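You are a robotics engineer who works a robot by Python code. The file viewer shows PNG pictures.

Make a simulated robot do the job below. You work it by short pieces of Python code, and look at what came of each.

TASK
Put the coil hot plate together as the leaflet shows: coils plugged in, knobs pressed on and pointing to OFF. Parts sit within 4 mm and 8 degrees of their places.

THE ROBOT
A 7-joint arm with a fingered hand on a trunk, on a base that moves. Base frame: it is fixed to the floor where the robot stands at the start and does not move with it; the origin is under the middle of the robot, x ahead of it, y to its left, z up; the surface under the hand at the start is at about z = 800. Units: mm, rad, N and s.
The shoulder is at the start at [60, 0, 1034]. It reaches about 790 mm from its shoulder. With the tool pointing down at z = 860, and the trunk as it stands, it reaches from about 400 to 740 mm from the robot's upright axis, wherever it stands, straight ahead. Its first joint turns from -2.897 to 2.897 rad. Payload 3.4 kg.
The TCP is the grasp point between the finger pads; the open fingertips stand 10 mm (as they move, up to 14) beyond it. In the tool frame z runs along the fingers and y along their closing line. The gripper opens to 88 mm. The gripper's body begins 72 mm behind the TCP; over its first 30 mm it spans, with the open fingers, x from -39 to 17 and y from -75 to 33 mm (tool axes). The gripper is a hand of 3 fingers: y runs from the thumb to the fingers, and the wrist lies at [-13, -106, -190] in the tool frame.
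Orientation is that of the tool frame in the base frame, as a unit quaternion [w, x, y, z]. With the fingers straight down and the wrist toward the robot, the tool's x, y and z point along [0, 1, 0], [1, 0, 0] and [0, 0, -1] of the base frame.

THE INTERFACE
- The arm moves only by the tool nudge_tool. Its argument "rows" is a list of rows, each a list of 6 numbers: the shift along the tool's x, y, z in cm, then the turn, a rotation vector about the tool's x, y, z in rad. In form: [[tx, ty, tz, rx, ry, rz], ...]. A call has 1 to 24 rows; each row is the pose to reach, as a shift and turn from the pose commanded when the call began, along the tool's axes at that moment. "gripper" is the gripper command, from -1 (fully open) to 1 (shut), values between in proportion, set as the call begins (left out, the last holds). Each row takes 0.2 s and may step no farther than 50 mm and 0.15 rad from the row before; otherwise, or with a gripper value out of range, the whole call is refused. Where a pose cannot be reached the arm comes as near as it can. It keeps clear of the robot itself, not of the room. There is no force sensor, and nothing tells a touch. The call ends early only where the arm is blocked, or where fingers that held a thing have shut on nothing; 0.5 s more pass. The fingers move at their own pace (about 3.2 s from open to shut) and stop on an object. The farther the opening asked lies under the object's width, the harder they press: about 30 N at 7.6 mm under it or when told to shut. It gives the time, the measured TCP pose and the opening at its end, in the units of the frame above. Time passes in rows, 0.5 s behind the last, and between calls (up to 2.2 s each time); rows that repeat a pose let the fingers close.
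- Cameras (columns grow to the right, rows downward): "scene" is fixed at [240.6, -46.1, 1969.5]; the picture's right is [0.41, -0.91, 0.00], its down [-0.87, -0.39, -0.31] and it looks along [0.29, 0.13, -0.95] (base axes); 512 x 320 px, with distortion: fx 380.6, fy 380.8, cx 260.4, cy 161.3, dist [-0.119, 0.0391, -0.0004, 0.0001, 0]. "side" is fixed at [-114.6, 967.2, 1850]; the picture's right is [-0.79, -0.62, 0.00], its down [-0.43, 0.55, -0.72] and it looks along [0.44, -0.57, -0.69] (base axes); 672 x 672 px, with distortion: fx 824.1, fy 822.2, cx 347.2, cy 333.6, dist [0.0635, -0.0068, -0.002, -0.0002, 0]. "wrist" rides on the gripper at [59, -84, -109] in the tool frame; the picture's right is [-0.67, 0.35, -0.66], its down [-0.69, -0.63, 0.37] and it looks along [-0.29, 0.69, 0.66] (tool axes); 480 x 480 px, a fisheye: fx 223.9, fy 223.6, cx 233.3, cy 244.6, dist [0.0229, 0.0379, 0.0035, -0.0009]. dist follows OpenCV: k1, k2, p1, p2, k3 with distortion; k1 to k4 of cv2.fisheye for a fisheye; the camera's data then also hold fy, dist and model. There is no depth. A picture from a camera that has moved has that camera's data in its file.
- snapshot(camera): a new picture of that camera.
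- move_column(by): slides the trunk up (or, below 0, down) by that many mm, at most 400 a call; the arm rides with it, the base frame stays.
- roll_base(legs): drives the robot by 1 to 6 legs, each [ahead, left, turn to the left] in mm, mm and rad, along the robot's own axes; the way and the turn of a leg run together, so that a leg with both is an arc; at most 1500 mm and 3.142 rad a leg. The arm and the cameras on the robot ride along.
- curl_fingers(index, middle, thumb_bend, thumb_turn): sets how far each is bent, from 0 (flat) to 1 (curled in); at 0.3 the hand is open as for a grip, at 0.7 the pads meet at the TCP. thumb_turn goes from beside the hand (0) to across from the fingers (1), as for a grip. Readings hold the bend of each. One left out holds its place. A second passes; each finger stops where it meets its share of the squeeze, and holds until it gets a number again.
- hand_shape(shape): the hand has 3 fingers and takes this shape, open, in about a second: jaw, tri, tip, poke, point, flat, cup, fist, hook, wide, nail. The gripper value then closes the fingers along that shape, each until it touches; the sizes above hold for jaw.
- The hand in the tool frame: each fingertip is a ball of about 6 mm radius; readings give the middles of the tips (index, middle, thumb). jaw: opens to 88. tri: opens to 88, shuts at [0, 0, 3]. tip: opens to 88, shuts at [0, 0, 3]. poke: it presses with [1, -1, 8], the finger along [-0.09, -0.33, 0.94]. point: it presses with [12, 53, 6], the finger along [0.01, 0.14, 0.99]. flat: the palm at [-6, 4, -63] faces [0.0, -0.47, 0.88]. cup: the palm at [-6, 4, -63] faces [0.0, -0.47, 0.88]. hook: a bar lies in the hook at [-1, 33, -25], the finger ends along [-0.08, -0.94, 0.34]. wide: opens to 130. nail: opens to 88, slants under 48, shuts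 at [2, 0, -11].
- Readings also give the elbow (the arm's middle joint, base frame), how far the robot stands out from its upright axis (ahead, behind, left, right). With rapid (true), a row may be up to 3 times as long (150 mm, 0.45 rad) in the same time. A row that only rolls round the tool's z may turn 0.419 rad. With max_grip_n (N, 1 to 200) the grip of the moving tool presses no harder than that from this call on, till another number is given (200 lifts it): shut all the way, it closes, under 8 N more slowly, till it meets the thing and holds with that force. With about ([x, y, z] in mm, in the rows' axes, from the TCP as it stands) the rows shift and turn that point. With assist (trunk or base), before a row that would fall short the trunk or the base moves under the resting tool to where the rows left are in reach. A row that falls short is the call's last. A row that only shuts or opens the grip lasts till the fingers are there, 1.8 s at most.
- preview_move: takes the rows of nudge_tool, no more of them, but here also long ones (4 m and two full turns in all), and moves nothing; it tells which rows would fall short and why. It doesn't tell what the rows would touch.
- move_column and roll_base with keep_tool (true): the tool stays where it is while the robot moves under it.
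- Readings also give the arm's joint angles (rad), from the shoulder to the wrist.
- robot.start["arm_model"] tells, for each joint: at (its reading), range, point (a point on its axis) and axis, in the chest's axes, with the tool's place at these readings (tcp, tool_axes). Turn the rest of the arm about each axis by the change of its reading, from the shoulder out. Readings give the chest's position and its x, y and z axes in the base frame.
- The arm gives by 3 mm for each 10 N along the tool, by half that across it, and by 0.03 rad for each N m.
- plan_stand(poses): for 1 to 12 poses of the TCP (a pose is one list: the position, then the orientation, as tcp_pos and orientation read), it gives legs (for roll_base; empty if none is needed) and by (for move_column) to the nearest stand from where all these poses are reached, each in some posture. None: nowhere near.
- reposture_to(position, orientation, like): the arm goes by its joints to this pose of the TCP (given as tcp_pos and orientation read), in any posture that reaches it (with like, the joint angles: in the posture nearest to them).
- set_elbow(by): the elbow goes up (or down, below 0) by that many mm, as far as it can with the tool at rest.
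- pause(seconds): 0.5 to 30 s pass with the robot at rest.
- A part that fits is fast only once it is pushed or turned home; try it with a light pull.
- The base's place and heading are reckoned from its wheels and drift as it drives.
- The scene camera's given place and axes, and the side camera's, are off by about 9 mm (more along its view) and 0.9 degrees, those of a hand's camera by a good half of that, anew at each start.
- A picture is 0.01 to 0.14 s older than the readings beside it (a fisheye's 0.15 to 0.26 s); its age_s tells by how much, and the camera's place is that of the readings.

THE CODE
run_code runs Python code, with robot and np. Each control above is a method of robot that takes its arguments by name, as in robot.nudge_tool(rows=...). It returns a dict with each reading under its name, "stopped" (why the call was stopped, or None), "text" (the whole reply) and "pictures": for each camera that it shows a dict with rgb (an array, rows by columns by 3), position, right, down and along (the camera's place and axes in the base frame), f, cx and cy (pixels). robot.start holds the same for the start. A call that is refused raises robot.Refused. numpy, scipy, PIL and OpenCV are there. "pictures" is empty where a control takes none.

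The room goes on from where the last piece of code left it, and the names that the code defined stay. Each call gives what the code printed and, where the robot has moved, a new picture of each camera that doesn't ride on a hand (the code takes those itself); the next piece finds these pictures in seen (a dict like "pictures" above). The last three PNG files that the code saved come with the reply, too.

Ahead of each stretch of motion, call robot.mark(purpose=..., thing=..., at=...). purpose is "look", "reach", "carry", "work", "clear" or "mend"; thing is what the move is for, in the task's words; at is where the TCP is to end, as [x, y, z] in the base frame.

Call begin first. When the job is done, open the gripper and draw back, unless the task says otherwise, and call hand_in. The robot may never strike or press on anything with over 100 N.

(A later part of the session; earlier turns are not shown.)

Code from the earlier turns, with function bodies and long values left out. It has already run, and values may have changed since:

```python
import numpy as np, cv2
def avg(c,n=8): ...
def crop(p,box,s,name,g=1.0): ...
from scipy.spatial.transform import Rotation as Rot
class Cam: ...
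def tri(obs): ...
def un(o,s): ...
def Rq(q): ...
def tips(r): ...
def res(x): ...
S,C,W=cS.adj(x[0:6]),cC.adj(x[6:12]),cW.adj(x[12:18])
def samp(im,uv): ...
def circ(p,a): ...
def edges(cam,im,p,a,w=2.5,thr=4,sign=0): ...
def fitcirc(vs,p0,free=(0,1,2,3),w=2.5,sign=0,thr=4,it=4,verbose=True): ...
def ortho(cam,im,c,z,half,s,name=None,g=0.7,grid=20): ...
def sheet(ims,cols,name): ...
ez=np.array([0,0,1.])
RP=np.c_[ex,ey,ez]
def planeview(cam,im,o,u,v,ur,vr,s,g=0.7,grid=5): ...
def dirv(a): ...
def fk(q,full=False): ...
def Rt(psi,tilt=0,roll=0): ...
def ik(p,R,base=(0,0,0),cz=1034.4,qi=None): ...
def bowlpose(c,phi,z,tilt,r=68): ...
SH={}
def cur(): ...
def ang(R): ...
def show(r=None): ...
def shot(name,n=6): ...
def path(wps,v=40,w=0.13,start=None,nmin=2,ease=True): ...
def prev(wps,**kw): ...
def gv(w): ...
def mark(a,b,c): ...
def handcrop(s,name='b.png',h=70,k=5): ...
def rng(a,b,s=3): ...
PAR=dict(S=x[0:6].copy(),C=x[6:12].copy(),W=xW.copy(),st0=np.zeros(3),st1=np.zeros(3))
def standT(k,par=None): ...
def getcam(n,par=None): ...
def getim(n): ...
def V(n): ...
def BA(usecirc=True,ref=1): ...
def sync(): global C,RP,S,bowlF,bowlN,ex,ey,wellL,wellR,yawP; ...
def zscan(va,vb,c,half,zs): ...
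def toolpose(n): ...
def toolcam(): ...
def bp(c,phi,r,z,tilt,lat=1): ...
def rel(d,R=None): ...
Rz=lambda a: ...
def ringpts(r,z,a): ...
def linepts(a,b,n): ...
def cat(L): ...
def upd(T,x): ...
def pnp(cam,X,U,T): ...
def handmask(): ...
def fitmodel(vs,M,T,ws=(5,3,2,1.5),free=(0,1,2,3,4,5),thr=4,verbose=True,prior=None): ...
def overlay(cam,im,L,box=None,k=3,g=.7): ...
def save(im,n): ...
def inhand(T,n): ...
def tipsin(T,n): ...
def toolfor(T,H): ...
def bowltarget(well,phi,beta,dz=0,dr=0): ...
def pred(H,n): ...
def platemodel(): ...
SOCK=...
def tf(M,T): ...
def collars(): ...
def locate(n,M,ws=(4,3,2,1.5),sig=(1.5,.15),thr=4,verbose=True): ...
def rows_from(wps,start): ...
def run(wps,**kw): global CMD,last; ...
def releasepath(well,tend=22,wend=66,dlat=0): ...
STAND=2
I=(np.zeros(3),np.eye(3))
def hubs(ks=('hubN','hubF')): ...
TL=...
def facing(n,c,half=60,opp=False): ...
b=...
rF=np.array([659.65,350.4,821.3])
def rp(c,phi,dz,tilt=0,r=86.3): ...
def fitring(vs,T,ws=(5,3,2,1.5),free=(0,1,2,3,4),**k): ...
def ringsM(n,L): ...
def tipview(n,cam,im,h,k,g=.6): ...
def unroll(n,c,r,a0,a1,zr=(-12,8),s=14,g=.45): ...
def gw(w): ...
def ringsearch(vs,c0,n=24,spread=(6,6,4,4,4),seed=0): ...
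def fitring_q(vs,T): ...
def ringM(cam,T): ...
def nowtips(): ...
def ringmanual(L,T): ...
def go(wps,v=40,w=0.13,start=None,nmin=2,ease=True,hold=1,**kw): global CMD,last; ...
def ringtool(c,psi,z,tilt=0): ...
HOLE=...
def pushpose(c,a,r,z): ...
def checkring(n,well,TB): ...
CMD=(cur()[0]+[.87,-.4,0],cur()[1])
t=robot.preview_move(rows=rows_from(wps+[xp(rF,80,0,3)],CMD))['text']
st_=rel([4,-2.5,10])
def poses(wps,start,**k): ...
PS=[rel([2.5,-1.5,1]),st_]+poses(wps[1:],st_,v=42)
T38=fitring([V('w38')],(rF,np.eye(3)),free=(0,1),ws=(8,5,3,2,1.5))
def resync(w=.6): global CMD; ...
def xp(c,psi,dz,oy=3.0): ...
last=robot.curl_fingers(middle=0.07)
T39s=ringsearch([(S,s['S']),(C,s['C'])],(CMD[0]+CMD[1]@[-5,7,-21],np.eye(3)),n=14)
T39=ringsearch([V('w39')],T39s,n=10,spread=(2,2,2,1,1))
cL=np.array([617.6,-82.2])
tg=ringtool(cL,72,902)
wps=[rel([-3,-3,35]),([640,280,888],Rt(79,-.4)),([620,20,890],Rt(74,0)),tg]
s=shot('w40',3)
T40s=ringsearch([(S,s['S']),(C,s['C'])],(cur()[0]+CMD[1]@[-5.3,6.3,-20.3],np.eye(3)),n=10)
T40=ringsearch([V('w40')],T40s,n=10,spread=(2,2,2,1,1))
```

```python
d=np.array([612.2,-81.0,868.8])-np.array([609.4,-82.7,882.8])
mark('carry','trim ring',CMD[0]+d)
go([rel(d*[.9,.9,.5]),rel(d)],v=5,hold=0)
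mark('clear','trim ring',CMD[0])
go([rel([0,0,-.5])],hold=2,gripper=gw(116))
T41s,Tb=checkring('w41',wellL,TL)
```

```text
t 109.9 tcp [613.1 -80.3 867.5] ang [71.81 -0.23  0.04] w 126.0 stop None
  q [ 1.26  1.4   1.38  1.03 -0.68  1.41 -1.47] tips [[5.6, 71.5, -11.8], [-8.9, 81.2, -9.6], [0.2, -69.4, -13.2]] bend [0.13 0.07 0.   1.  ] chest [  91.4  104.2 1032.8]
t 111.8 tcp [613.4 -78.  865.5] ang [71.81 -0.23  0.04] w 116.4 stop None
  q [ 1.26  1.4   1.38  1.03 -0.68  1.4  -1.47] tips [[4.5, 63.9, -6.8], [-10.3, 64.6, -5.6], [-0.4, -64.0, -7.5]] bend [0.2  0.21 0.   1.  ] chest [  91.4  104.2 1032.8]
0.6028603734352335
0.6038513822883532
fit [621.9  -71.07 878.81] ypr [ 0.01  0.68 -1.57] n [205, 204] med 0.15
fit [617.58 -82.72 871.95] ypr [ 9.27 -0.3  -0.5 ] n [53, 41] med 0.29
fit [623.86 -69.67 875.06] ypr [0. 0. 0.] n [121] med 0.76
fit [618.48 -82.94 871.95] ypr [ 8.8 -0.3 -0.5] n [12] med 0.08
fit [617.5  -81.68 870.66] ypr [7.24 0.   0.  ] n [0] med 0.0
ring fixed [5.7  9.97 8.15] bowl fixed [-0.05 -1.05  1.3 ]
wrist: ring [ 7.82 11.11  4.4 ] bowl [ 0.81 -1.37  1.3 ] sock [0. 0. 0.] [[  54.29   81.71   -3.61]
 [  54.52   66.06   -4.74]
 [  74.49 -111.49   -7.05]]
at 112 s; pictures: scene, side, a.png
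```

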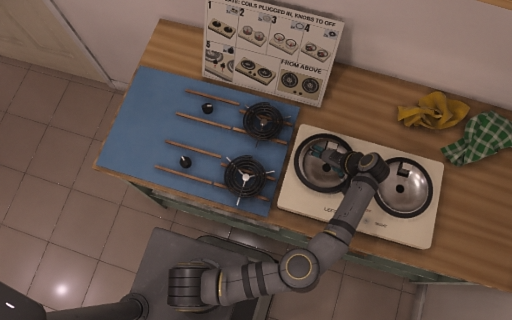

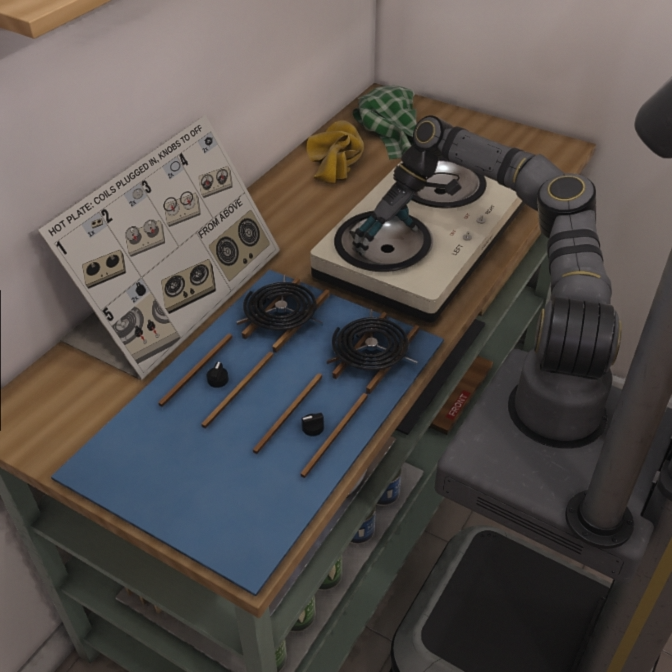

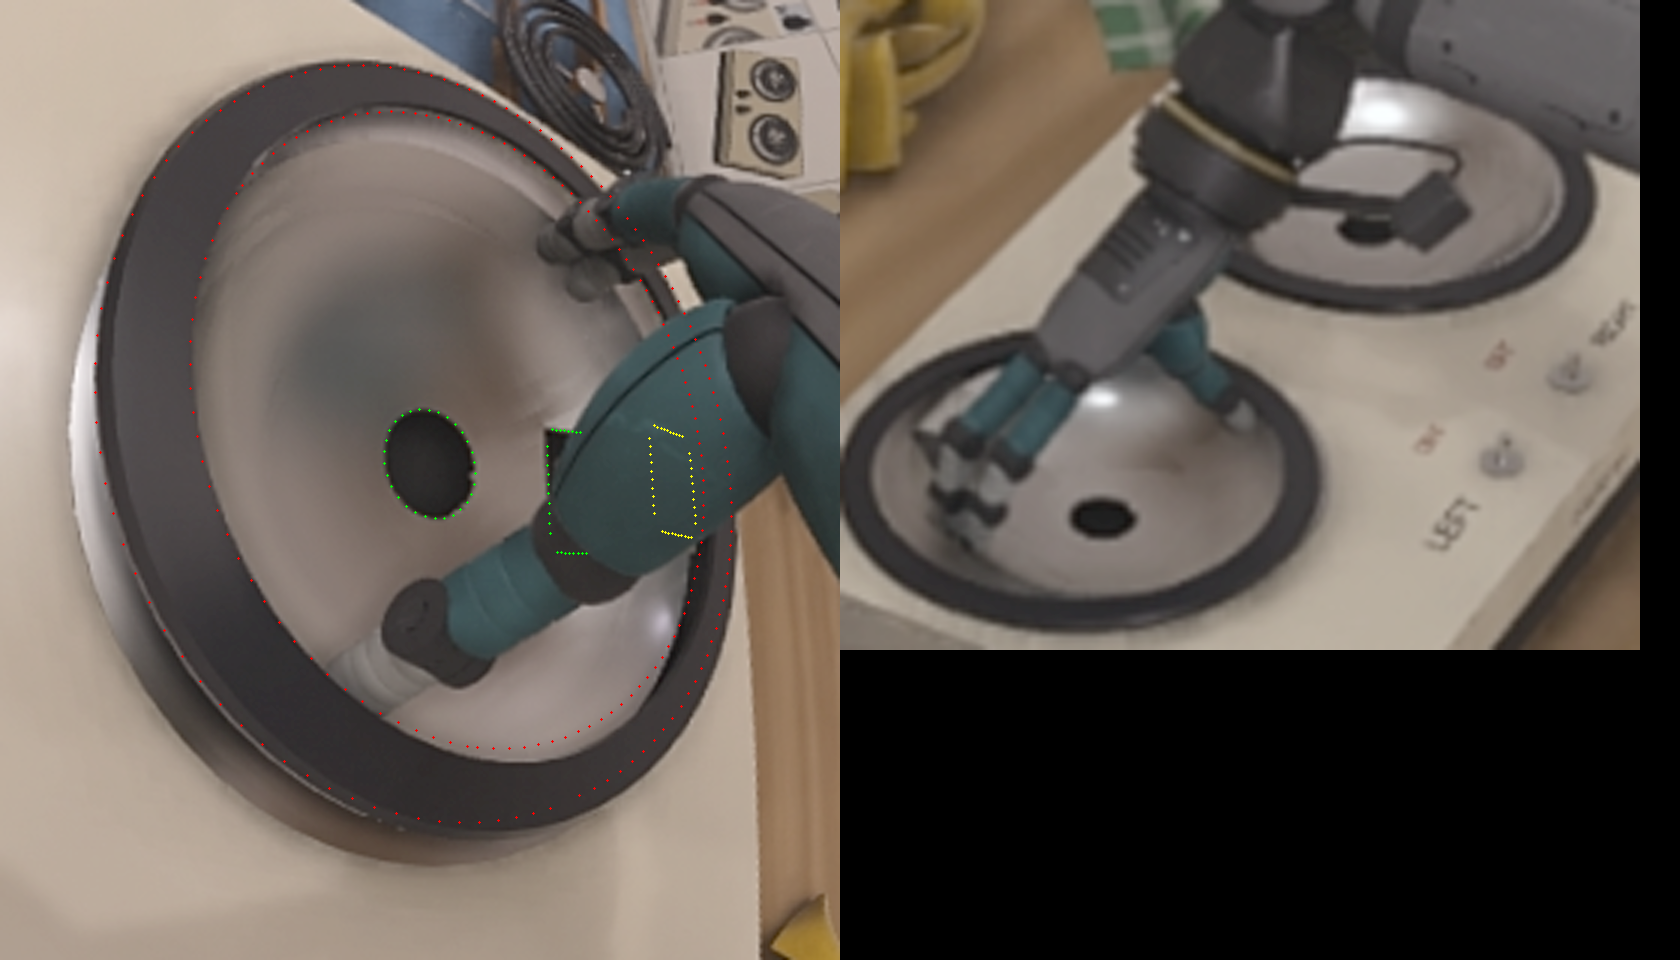

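```python
p,R=locate('w41',cat([tf(HOLE,TL),hubs(('hubF',))]))
p=(p+cur()[0]+[.87,-.4,0])/2; CMD=(p,R); fm=np.array(last['fingertips'])[2]
c2=np.array([617.5,-82.1,871.9]); t0=p+R@fm-c2; a0=np.degrees(np.arctan2(t0[1],t0[0])); r0=np.hypot(*t0[:2]); print(a0,r0,t0[2])
wps=[pushpose(c2,a0,r0-.5,t0[2]-5),pushpose(c2,a0,r0-6,t0[2]-5),pushpose(c2,-112,r0-6.5,5.5),pushpose(c2,-112,66,6.2),pushpose(c2,-112,72.3,6.2)]
mark('work','trim ring',wps[-1][0])
go(wps,v=3.5,hold=1,ease=False)
T42s,Tb=checkring('w42',wellL,TL)
```

```text
loc w41 [-0.61 -0.22  0.33 -0.03 -0.    0.03] n 36 med 0.1 tcp [613.71 -79.35 866.1 ] [71.85 -0.15 -0.01]
-111.7856219043643 62.174802559188166 1.2350993774394965
t 114.6 tcp [609.9 -88.4 872.9] ang [71.81 -0.23  0.04] w 117.4 stop None
  q [ 1.27  1.39  1.37  1.01 -0.67  1.42 -1.49] tips [[6.1, 64.0, -7.2], [-9.6, 64.4, -5.5], [-0.5, -65.1, -6.9]] bend [0.2 0.2 0.  1. ] chest [  91.4  104.2 1032.8]
0.603002443077517
0.6031397567416633
fit [618.27 -80.28 875.88] ypr [-0.   -0.08  0.22] n [213, 203] med 0.2
fit [618.48 -80.22 871.95] ypr [ 9.27 -0.3  -0.5 ] n [44, 46] med 0.27
fit [619.45 -82.63 875.06] ypr [0. 0. 0.] n [155] med 0.39
fit [619.15 -83.35 871.95] ypr [ 9.47 -0.3  -0.5 ] n [8] med 0.08
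fit [617.5  -81.68 870.66] ypr [7.24 0.   0.  ] n [0] med 0.0
ring fixed [0.94 1.29 5.22] bowl fixed [1.15 1.32 1.3 ]
wrist: ring [ 1.81 -1.19  4.4 ] bowl [ 1.42 -1.87  1.3 ] sock [0. 0. 0.] [[  54.41   83.43    3.89]
 [  53.91   66.76    2.24]
 [  75.92 -111.35    4.13]]
at 115 s; pictures: scene, side, a.png
```

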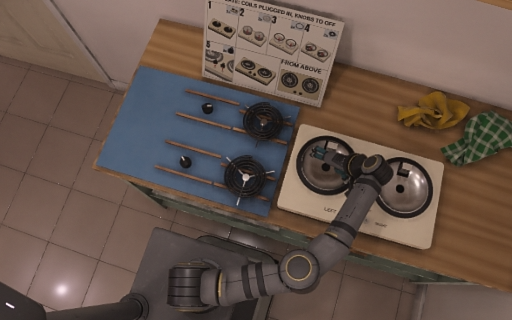

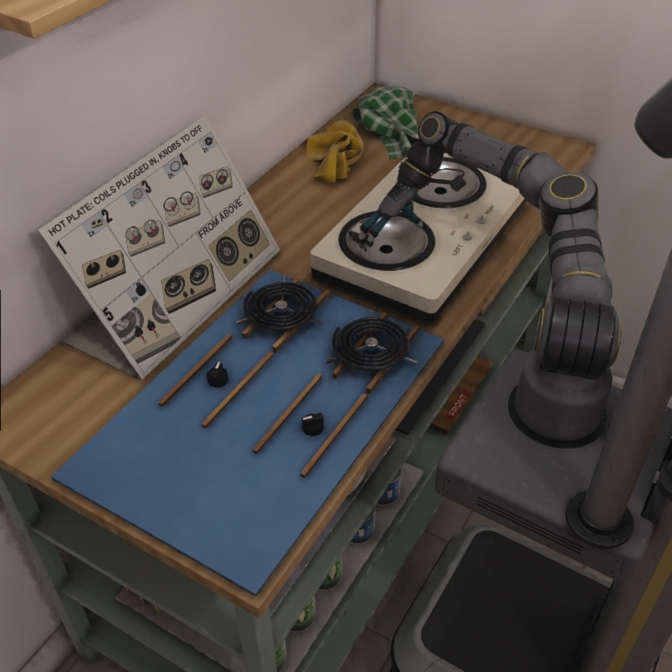

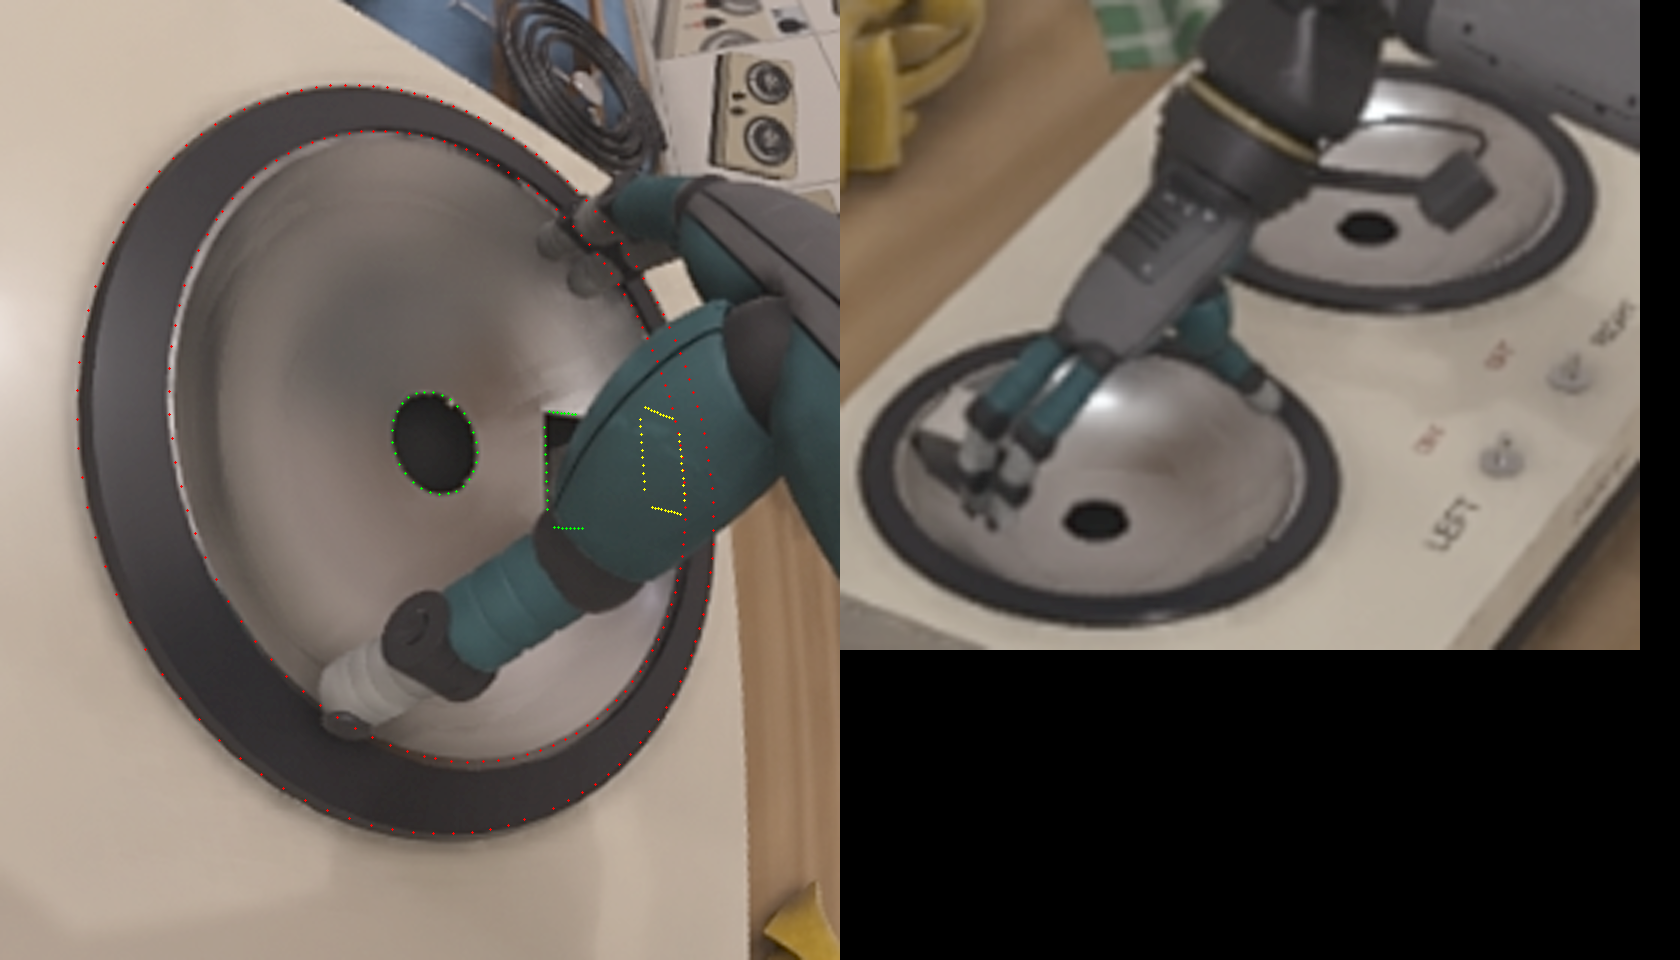

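```python
hN=PAR['p_hubN'].copy(); hF=PAR['p_hubF'].copy()
def coilyaw(k):
    h=PAR['p_hub'+k]; a=[np.degrees(np.arctan2(*(PAR['p_arm%s%d'%(k,i)]-h)[1::-1])) for i in range(3)]; return np.mean([(a[0]%360)-180,a[1]+60,a[2]-60])
print(coilyaw('N'),coilyaw('F')); CN=(hN,Rz(coilyaw('N'))); CF=(hF,Rz(coilyaw('F')))
ua=un((0,20),5); ub=un((0,30),3); uc=un((60,20),4)
locate('w13',cat([ringsM('w13',[rF]),hubs(('hubN',))]))
for o in [dict(w15=ua(686,400),w16=ub(477,192),w18=ub(460,238),w13=uc(1144,216)),dict(w15=ua(681,446),w16=ub(470,222),w18=ub(455,260),w13=uc(1150,200),w10=un((0,20),4)(396,606))]:
    X,e=tri([(getcam(n),u) for n,u in o.items()]); print('prong',(X-hN)@CN[1],e)
def spiralM(cam,T,sp,th=None):
    th=np.radians(np.arange(10,1435,6)) if th is None else np.radians(th)
    r=sp[0]+sp[1]*th/(2*np.pi); X=np.c_[r*np.cos(th),-r*np.sin(th),sp[2]+0*th]; t=np.c_[-np.sin(th),-np.cos(th),0*th]
    v=X-(cam.pos-T[0])@T[1]; n=np.cross(t,v); n/=np.linalg.norm(n,axis=1)[:,None]
    return np.vstack([X+sp[3]*n,X-sp[3]*n]),np.vstack([t,t])
def coilM(cam,T,sp=None):
    sp=SP if sp is None else sp; L=[]
    for th,sg in [(np.arange(15,360,5),-1),(np.arange(1085,1430,4),1)]:
        X,t=spiralM(cam,T,sp,th); n=len(th); rr=np.hypot(X[:,0],X[:,1]); k=np.where((rr[:n]-rr[n:])*sg>0,np.arange(n),np.arange(n)+n); L.append((X[k],t[k]))
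    return cat(L+[ringpts(10.5,0,rng(0,360,12))])
def score(cam,im,M,d=.8,cap=40):
    u=cam.proj(M[0]); t=cam.proj(M[0]+.3*M[1])-u; t/=np.linalg.norm(t,axis=1)[:,None]; nn=np.c_[t[:,1],-t[:,0]]
    return np.minimum(np.linalg.norm(samp(im,u+d*nn)-samp(im,u-d*nn),axis=1),cap).mean()
from scipy.optimize import minimize
VV=[(V(n),T) for n,T in [('w2',CN),('w10',CN),('w11',CN),('w15',CN),('w16',CN),('w18',CN),('w15',CF),('w16',CF),('w11',CF)]]
so=minimize(lambda sp:-sum(score(c,im,tf(coilM(c,T,sp),T),cap=200) for (c,im),T in VV),[30,9.5,-.5,3.2],method='Nelder-Mead',options=dict(initial_simplex=np.array([30,9.5,-.5,3.2])+np.vstack([np.zeros(4),np.diag([1,.3,1,.5])]),maxfev=160))
SP=so.x; print(SP,so.fun)
sheet([overlay(*V('w15'),[(spiralM(getcam('w15'),CN,SP),CN)],(0,30,160,180),k=5,g=.5),overlay(*V('w13'),[],(330,45,420,150),k=7,g=.45),overlay(*V('w28'),[],(235,110,325,205),k=7,g=.45),overlay(*V('w30'),[],(140,10,250,100),k=7,g=.45)],2,'a.png')
```

```text
7.266474964937966 7.354886083870532
loc w13 [-1.33  0.29  0.24  0.05 -0.03  0.02] n 204 med 0.24 tcp [568.46 460.05 828.68] [-100.05   30.48    0.09]
prong [ 68.22   6.25 -17.83] [0.38, 0.26, 0.11, 0.18]
prong [ 68.24  -5.95 -17.6 ] [0.37, 0.05, 0.74, 0.66, 0.67]
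[28.51  9.96 -0.75  2.85] -435.74673824509165
at 115 s; pictures: a.png
```

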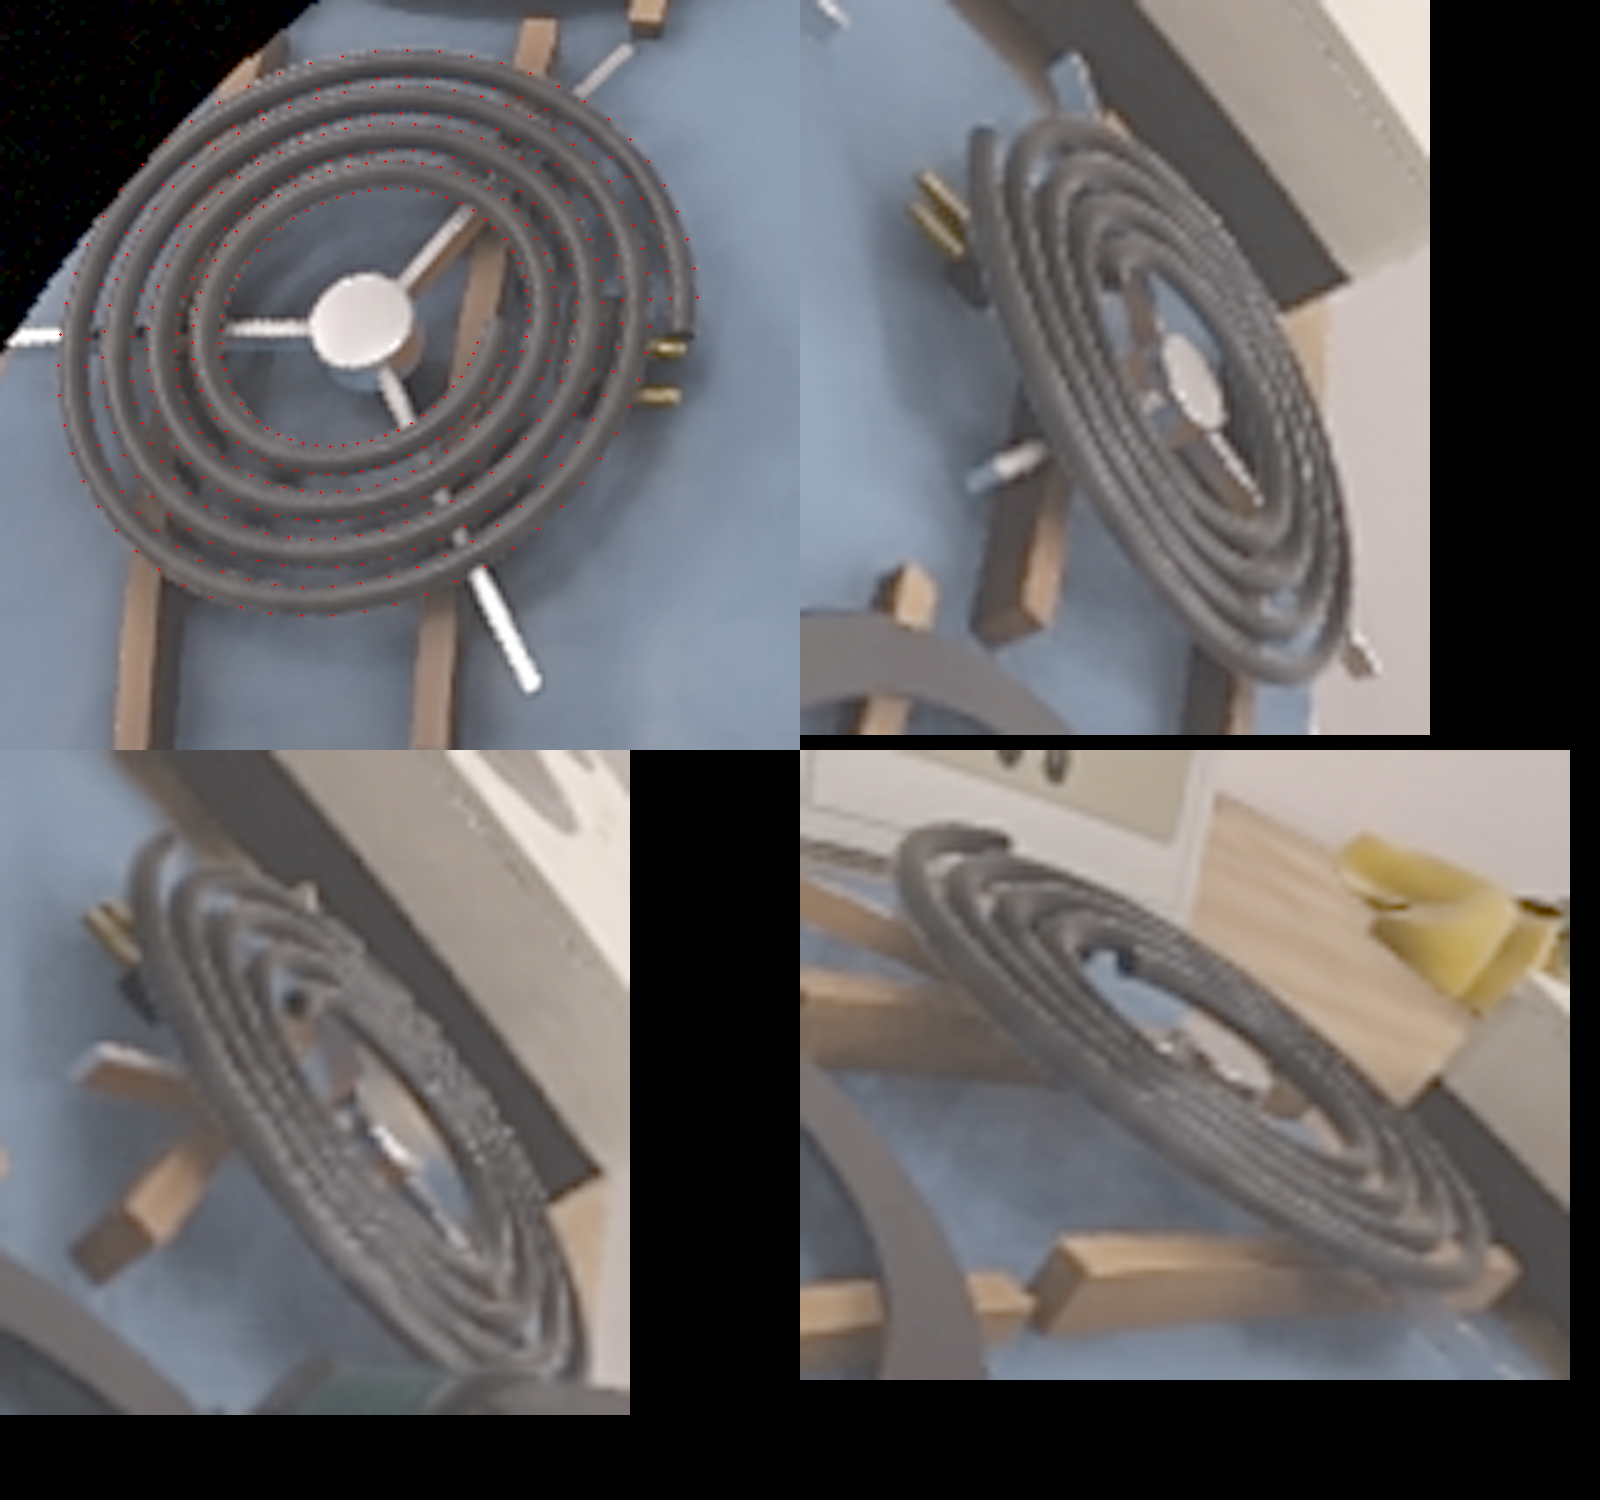

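```python
s=shot('w43',3)
save(cv2.resize(s['S'],None,fx=1.5,fy=1.5,interpolation=cv2.INTER_CUBIC),'a.png'); save(cv2.resize(s['C'],None,fx=2,fy=2,interpolation=cv2.INTER_CUBIC),'b.png'); save(cv2.resize(V('w43')[1],None,fx=2,fy=2,interpolation=cv2.INTER_CUBIC),'c.png')
print(s['r'].get('text'))
```

```text
time_s: 114.6
tcp_pos: [609.9, -88.4, 872.9]
orientation: [0.0, 0.158, 0.987, 0.002]
grip_width: 117.4
shape: wide
bend: [0.2, 0.2, 0.0, 1.0]
fingertips: [[6.1, 64.0, -7.2], [-9.6, 64.4, -5.5], [-0.5, -65.1, -6.9]]
joint angles: [1.271, 1.388, 1.374, 1.014, -0.665, 1.424, -1.487]
elbow: [288.3, -111.7, 1072.5]
joints allow a turn about the tool's z of: [4.014, -0.349]
trunk travel left (down, up): [-507.0, 83.0]
robot x, y, heading: [93.4, 103.5, 0.117]
stands out: [538.0, 273.0, 266.0, 413.0]
chest position: [91.4, 104.2, 1032.8]
chest axes: [[0.9927, 0.121, 0.0002], [-0.121, 0.9927, 0.0003], [-0.0002, -0.0003, 1.0]]
at 115 s; pictures: a.png, b.png, c.png
```

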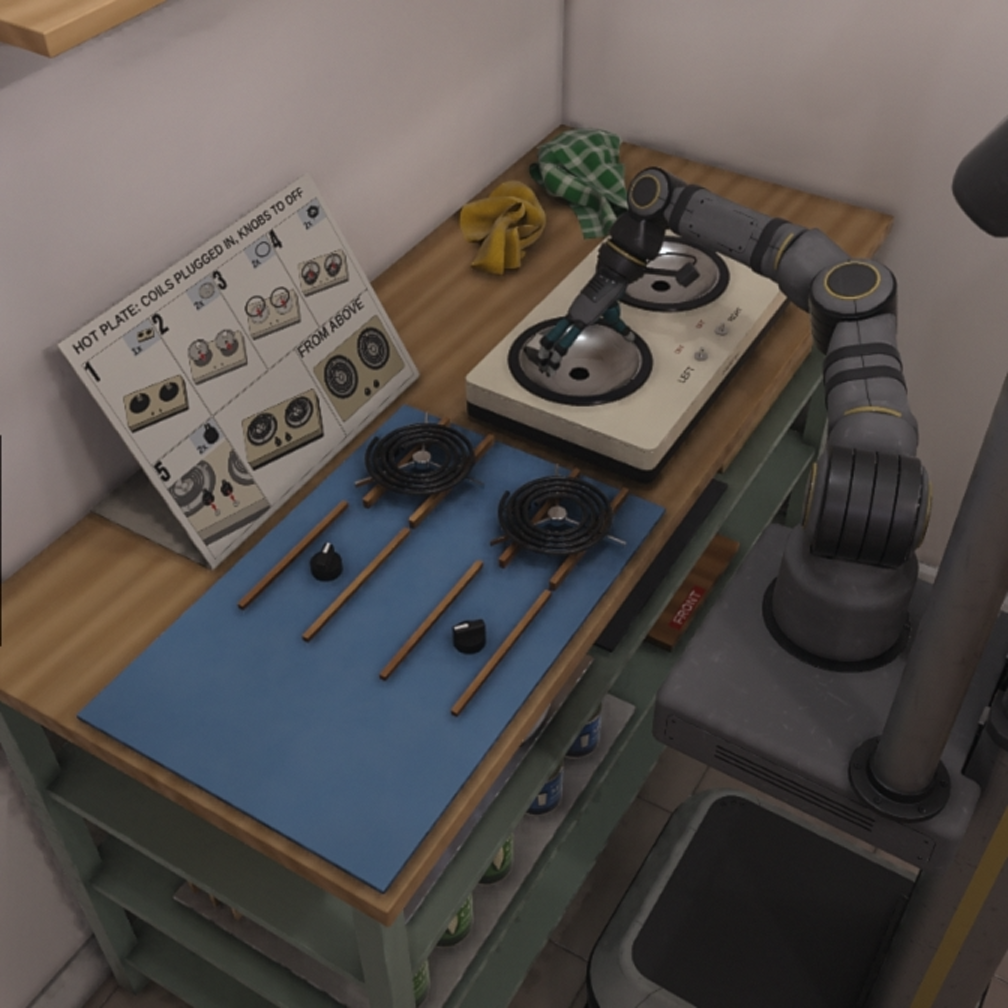

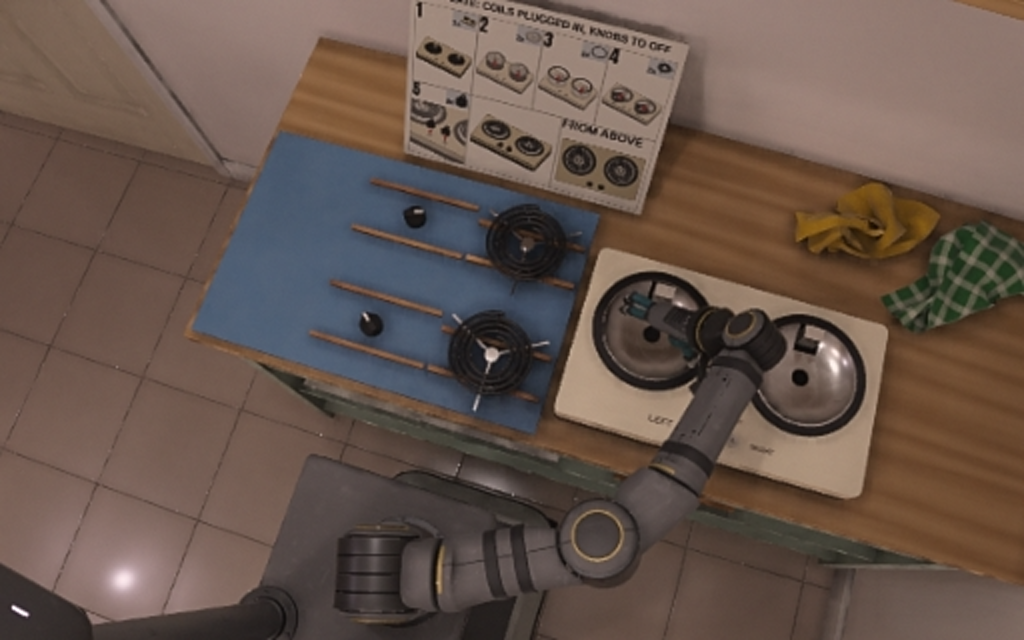

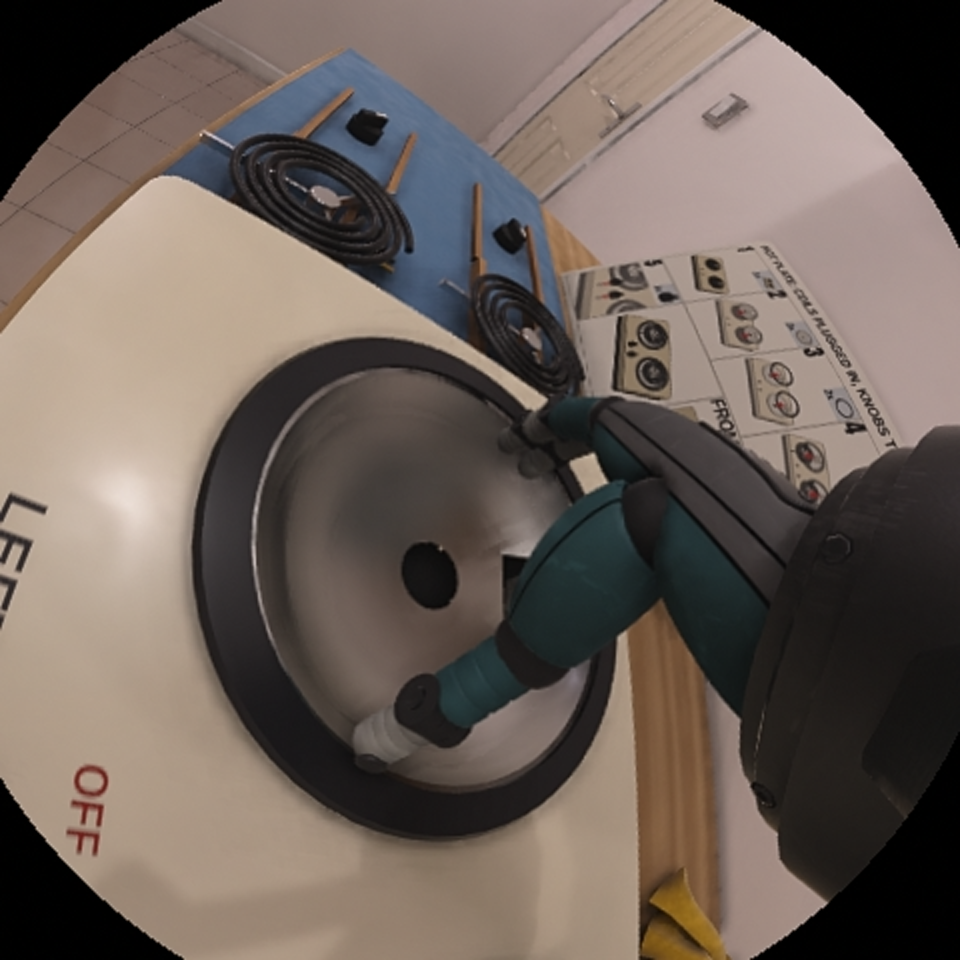

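```python
for n,s in SH.items():
    r=s['r']
    try:
        c=getcam(n)
        print(n,r.get('shape'),r['grip_width'],np.array(r['fingertips']).tolist(),'dN',((c.pos-CN[0])@CN[1]).round(0),'dF',((c.pos-CF[0])@CF[1]).round(0))
    except Exception as e: print(n,e)
Sa=avg('side',6)['rgb'];Ca=avg('scene',6)['rgb']
for T in (CN,CF):
    T2=fitmodel([(S,Sa,coilM(S,T)),(C,Ca,coilM(C,T))],None,T,ws=(2,1.5),free=(0,1))
    print(T2[0]-T[0])
```

```text
w0 jaw 87.7 [[4.8, 49.4, 1.7], [-9.1, 49.6, 2.5], [0.7, -49.4, 1.3]] dN [-230. -292.  410.] dF [-423. -292.  409.]
w1 jaw 87.5 [[4.8, 49.4, 1.7], [-9.1, 49.6, 2.5], [0.7, -49.4, 1.3]] dN [-107. -276.  410.] dF [-300. -275.  409.]
w2 jaw 32.9 [[5.5, 21.9, 2.8], [-9.3, 21.6, 3.1], [-0.1, -23.1, 2.4]] dN [-47. -61. 282.] dF [-240.  -61.  282.]
w3 jaw 32.9 [[5.5, 21.9, 2.8], [-9.3, 21.6, 3.1], [-0.1, -23.1, 2.4]] dN [-83. 349. 192.] dF [-274.  349.  192.]
w4 jaw 24.7 [[5.4, 18.6, 2.6], [-9.5, 19.4, 3.3], [-0.5, -19.3, 3.2]] dN [-60. 342. 136.] dF [-252.  343.  136.]
w5 jaw 0.0 [[5.0, 3.9, 3.0], [-10.7, 2.4, 1.9], [-0.2, -8.3, 2.0]] dN [-60. 342. 137.] dF [-251.  343.  137.]
w6 jaw 0.0 [[5.8, 1.7, 2.6], [-10.7, 2.4, 1.9], [-1.4, -7.9, 1.5]] dN [-63. 332. 187.] dF [-254.  332.  187.]
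w7 jaw 0.0 [[5.8, 1.7, 2.6], [-9.4, 2.5, 1.0], [-0.7, -6.8, 1.4]] dN [  17. -407.  238.] dF [-175. -406.  238.]
w8 jaw 0.0 [[5.8, 1.7, 2.6], [-9.4, 2.5, 1.0], [0.4, -6.7, 1.2]] dN [  25. -405.  198.] dF [-168. -405.  198.]
w9 jaw 66.3 [[4.7, 38.8, 3.3], [-9.4, 39.4, 3.9], [-1.1, -40.7, 2.2]] dN [  31. -449.  198.] dF [-162. -449.  198.]
w10 jaw 40.0 [[5.1, 26.0, 3.6], [-9.2, 26.0, 2.9], [0.3, -26.2, 2.2]] dN [  34. -122.  290.] dF [-159. -122.  290.]
w11 jaw 40.0 [[5.1, 26.0, 3.6], [-9.2, 26.0, 2.9], [0.3, -26.2, 2.2]] dN [ 37. -13. 290.] dF [-155.  -13.  290.]
w12 jaw 26.0 [[4.6, 20.0, 3.1], [-8.7, 19.0, 3.0], [-0.2, -20.0, 3.5]] dN [200. 299. 187.] dF [  9. 299. 187.]
w13 jaw 26.0 [[4.6, 20.0, 3.1], [-8.7, 19.0, 3.0], [-0.2, -20.0, 3.5]] dN [175. 315. 137.] dF [-17. 315. 137.]
w14 jaw 0.0 [[5.1, 1.5, 3.1], [-8.1, 2.3, 1.0], [-1.3, -8.4, 1.7]] dN [170. 302. 201.] dF [-22. 302. 200.]
w15 jaw 0.0 [[5.0, 3.6, 3.3], [-9.3, 2.8, 1.2], [0.6, -6.8, 2.2]] dN [  87. -126.  234.] dF [-105. -126.  234.]
w16 jaw 0.0 [[4.4, 1.7, 2.9], [-9.3, 2.8, 1.2], [0.6, -8.2, 2.2]] dN [  98. -128.  204.] dF [ -94. -128.  204.]
w17 jaw 0.0 [[4.4, 1.7, 2.9], [-9.3, 2.8, 1.2], [-0.3, -6.9, 1.7]] dN [  99. -131.  200.] dF [ -93. -131.  200.]
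w18 jaw 66.3 [[4.8, 38.6, 4.4], [-9.7, 39.1, 3.1], [0.2, -40.4, 2.1]] dN [  63. -174.  201.] dF [-130. -174.  201.]
w19 jaw 35.5 [[4.8, 24.1, 3.3], [-9.5, 22.9, 3.0], [-0.3, -25.3, 2.0]] dN [-106.  336.  142.] dF [-297.  336.  142.]
w20 jaw 26.2 [[4.9, 20.3, 3.2], [-9.8, 19.8, 2.4], [-0.2, -20.8, 2.7]] dN [-142.  297.  107.] dF [-334.  297.  107.]
w21 jaw 0.4 [[6.8, 1.8, 3.5], [-10.1, 3.5, 2.9], [-2.1, 1.1, -0.8]] dN [-142.  295.  138.] dF [-334.  296.  138.]
w22 jaw 27.3 [[4.4, 20.2, 4.3], [-8.3, 19.9, 2.9], [-1.2, -21.1, 2.7]] dN [-135.  353.   97.] dF [-327.  353.   97.]
w23 jaw 22.9 [[5.0, 16.5, 2.9], [-8.9, 16.3, 3.1], [0.1, -14.1, 1.8]] dN [-136.  351.   92.] dF [-328.  351.   92.]
w24 jaw 7.4 [[4.5, 5.2, 1.1], [-9.6, 8.0, 2.2], [-0.9, -5.1, -0.3]] dN [-137.  351.   92.] dF [-329.  352.   91.]
w25 fingers 101.3 [[7.4, 56.6, -0.7], [-9.3, 68.4, -2.2], [-1.3, -59.0, -2.9]] dN [ 38. 287. 130.] dF [-154.  287.  130.]
w25b fingers 101.3 [[7.4, 56.6, -0.7], [-9.3, 68.4, -2.2], [-1.3, -59.0, -2.9]] dN [ 36. 288. 130.] dF [-155.  288.  130.]
w26 fingers 112.4 [[7.9, 62.6, -4.3], [-9.2, 79.1, -8.5], [-1.6, -65.0, -6.0]] dN [ 36. 288. 130.] dF [-155.  288.  130.]
w27 wide 129.1 [[5.4, 72.8, -13.2], [-9.8, 71.1, -11.3], [0.1, -71.1, -12.8]] dN [ 36. 288. 130.] dF [-155.  288.  130.]
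w28 wide 121.3 [[4.4, 64.6, -7.5], [-8.6, 65.5, -6.8], [-0.7, -66.1, -8.6]] dN [ 44. 294.  90.] dF [-148.  294.   90.]
w28b wide 121.3 [[4.4, 64.6, -7.5], [-8.6, 65.5, -6.8], [-0.7, -66.1, -8.6]] dN [ 43. 294.  90.] dF [-148.  294.   90.]
w29 fingers 125.9 [[4.9, 70.8, -12.3], [-9.3, 89.9, -17.7], [-0.3, -70.9, -12.2]] dN [ 43. 297.  82.] dF [-149.  298.   82.]
w29b fingers 125.9 [[4.9, 70.8, -12.3], [-9.3, 89.9, -17.7], [-0.3, -70.9, -12.2]] dN [ 43. 297.  82.] dF [-148.  297.   82.]
w30 fingers 125.9 [[4.9, 70.8, -12.3], [-9.6, 83.8, -9.7], [-0.3, -70.9, -12.2]] dN [ 44. 296.  82.] dF [-148.  296.   81.]
w31 fingers 125.8 [[4.9, 70.8, -12.3], [-9.8, 83.5, -11.0], [-0.3, -70.9, -12.2]] dN [ 41. 297. 104.] dF [-150.  297.  103.]
w32 fingers 125.8 [[4.9, 70.8, -12.3], [-8.6, 83.1, -10.7], [-0.3, -70.9, -12.2]] dN [ 43. 279. 153.] dF [-148.  279.  153.]
w33 fingers 125.8 [[4.9, 70.8, -12.3], [-8.6, 83.1, -10.7], [-0.3, -70.9, -12.2]] dN [  70. -349.  168.] dF [-123. -348.  168.]
w34 fingers 125.8 [[4.9, 70.8, -12.3], [-8.6, 83.1, -10.7], [-0.3, -70.9, -12.2]] dN [  76. -352.  151.] dF [-117. -352.  151.]
w35 wide 116.0 [[4.6, 63.8, -5.9], [-8.7, 64.4, -5.1], [0.0, -63.4, -5.4]] dN [  74. -351.  150.] dF [-119. -351.  150.]
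w36 wide 117.8 [[4.6, 63.8, -5.9], [-10.1, 63.1, -5.1], [-0.1, -63.4, -6.6]] dN [  86. -361.  153.] dF [-106. -361.  153.]
w37 wide 115.2 [[4.6, 63.8, -5.9], [-8.7, 63.9, -4.8], [0.8, -65.3, -6.7]] dN [  64. -360.  150.] dF [-129. -359.  150.]
w38 wide 120.4 [[5.3, 66.3, -7.8], [-9.3, 66.5, -6.6], [-0.1, -67.2, -8.8]] dN [108. 127. 121.] dF [-84. 127. 121.]
w39 fingers 126.0 [[5.6, 71.5, -11.8], [-8.9, 81.2, -9.6], [-0.3, -70.8, -13.1]] dN [108. 126.  96.] dF [-84. 126.  96.]
w40 fingers 126.0 [[5.6, 71.5, -11.8], [-8.9, 81.2, -9.6], [-0.3, -70.8, -13.1]] dN [  -1. -283.  163.] dF [-194. -282.  163.]
w41 wide 116.4 [[4.5, 63.9, -6.8], [-10.3, 64.6, -5.6], [-0.4, -64.0, -7.5]] dN [   4. -280.  146.] dF [-189. -280.  146.]
w42 wide 117.4 [[6.1, 64.0, -7.2], [-9.6, 64.4, -5.5], [-0.5, -65.1, -6.9]] dN [  -1. -289.  153.] dF [-194. -288.  153.]
w43 wide 117.4 [[6.1, 64.0, -7.2], [-9.6, 64.4, -5.5], [-0.5, -65.1, -6.9]] dN [  -1. -289.  153.] dF [-194. -288.  153.]
0.6635708342082582
0.6633215308236068
fit [493.87 132.46 833.57] ypr [7.27 0.   0.  ] n [127, 148] med 0.27
[ 0.25 -0.11  0.  ]
fit [684.5  156.74 833.67] ypr [7.35 0.   0.  ] n [134, 144] med 0.22
[ 0.31 -0.21  0.  ]
at 115 s; pictures: none, as the robot has not moved
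```

```python
ims=[]
for n,T in [('w38',CN),('w38',CF),('w39',CN),('w11',CN),('w16',CN),('w17',CF)]:
    cam,im=V(n); ims.append(planeview(cam,im,T[0]+[0,0,-1],-T[1][:,1],T[1][:,0],(-85,85),(-60,100),3.5,g=.5,grid=0))
sheet(ims,3,'a.png')
cam,im=V('w39'); u=cam.proj(CN[0])[0].astype(int); print(u); 
a=overlay(cam,im,[],(max(0,u[0]-90),max(0,u[1]-90),u[0]+90,u[1]+90),5,.5)
cam,im=V('w39'); u=cam.proj(CF[0])[0].astype(int); print(u)
b=overlay(cam,im,[],(max(0,u[0]-90),max(0,u[1]-90),u[0]+90,u[1]+90),5,.5)
sheet([a,b],2,'b.png')
```

```text
[-363  568]
[198 620]
Traceback (most recent call last):
  File "code80", line 8, in <module>
    b=overlay(cam,im,[],(max(0,u[0]-90),max(0,u[1]-90),u[0]+90,u[1]+90),5,.5)
  File "code21", line 38, in overlay
    o=(255*(cv2.resize(im[y0:y1,x0:x1],None,fx=k,fy=k,interpolation=cv2.INTER_CUBIC)/255.)**g).astype(np.uint8)
            ~~~~~~~~~~^^^^^^^^^^^^^^^^^^^^^^^^^^^^^^^^^^^^^^^^^^^^^^^^^^^^^^^^^^^^^^
cv2.error: OpenCV(4.12.0) /io/opencv/modules/imgproc/src/resize.cpp:4208: error: (-215:Assertion failed) !ssize.empty() in function 'resize'
at 115 s; pictures: a.png
```

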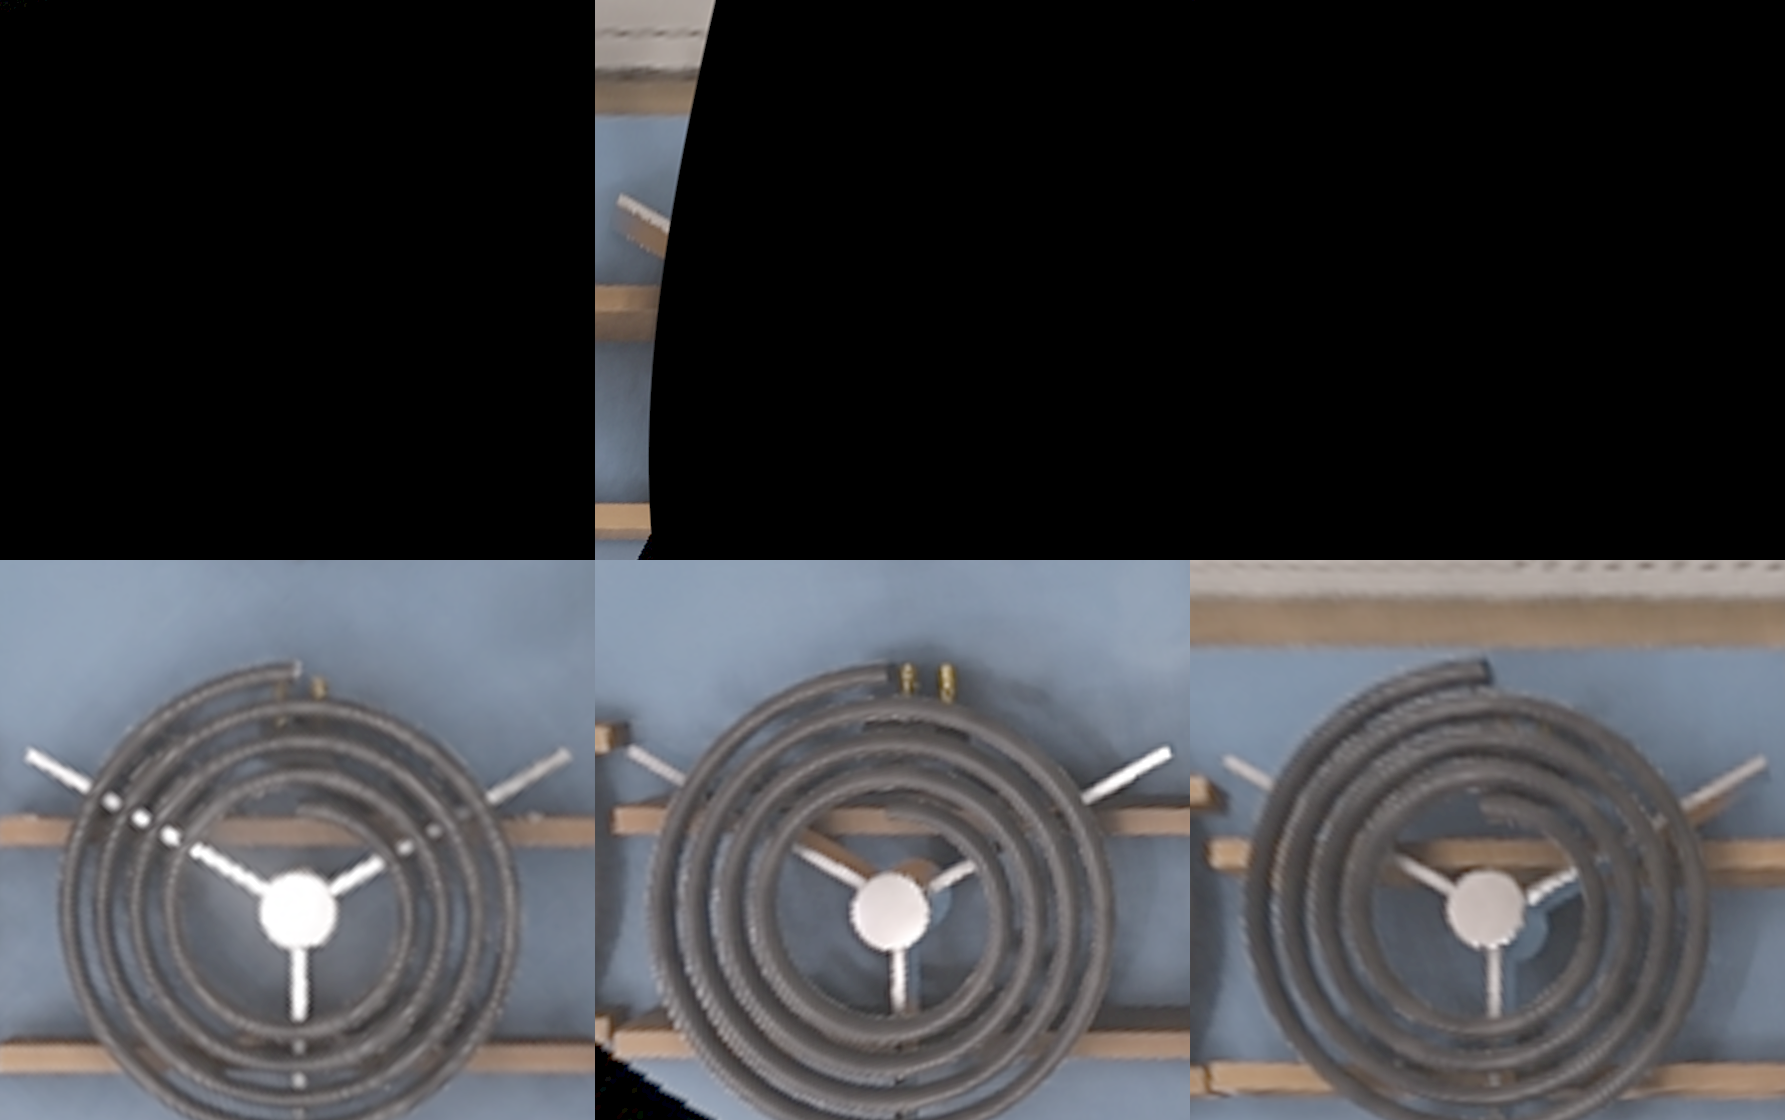

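```python
def coilgrasp(T,phi=27,dz=0):
    r=SP[0]+SP[1]*((360-phi)/360+1.5)
    yaw=np.degrees(np.arctan2(T[1][1,0],T[1][0,0])); R=Rt(yaw+phi+4.3)
    return T[0]+r*dirv(yaw+phi)+1.1*R[:,0]+[0,0,SP[2]+1.6+dz],R
G=coilgrasp(CN); print(G[0],ang(G[1]))
Hc=(G[1].T@(CN[0]-G[0]),G[1].T@CN[1])
TLs=(wellL[:3]+[0,0,15.3],RP); TRs=(wellR[:3]+[0,0,15.3],RP)
PL=toolfor(TLs,Hc); print(PL[0],ang(PL[1]))
wps=[(CMD[0]+3*dirv(68)+[0,0,12],CMD[1]),(np.array([600,-50,912.]),Rt(68)),(np.array([548,125,895.]),Rt(42)),(G[0]+[0,0,24],G[1])]
r=robot.preview_move(rows=rows_from(wps+[G,(G[0]+[0,0,90],G[1]),(PL[0]+[-20,0,40],PL[1]),PL],CMD)); print(r['text'])
print(len(path(wps,start=CMD)))
```

```text
[536.47 163.09 834.42] [38.57  0.    0.  ]
[660.36 -51.18 886.81] [38.54  0.    0.  ]
every row is in reach
fingertips at the last pose, as now bent (base frame): [[707.0, -7.0, 894.0], [717.0, -19.0, 893.0], [610.0, -92.0, 895.0]]
8
at 115 s; pictures: scene, side
```

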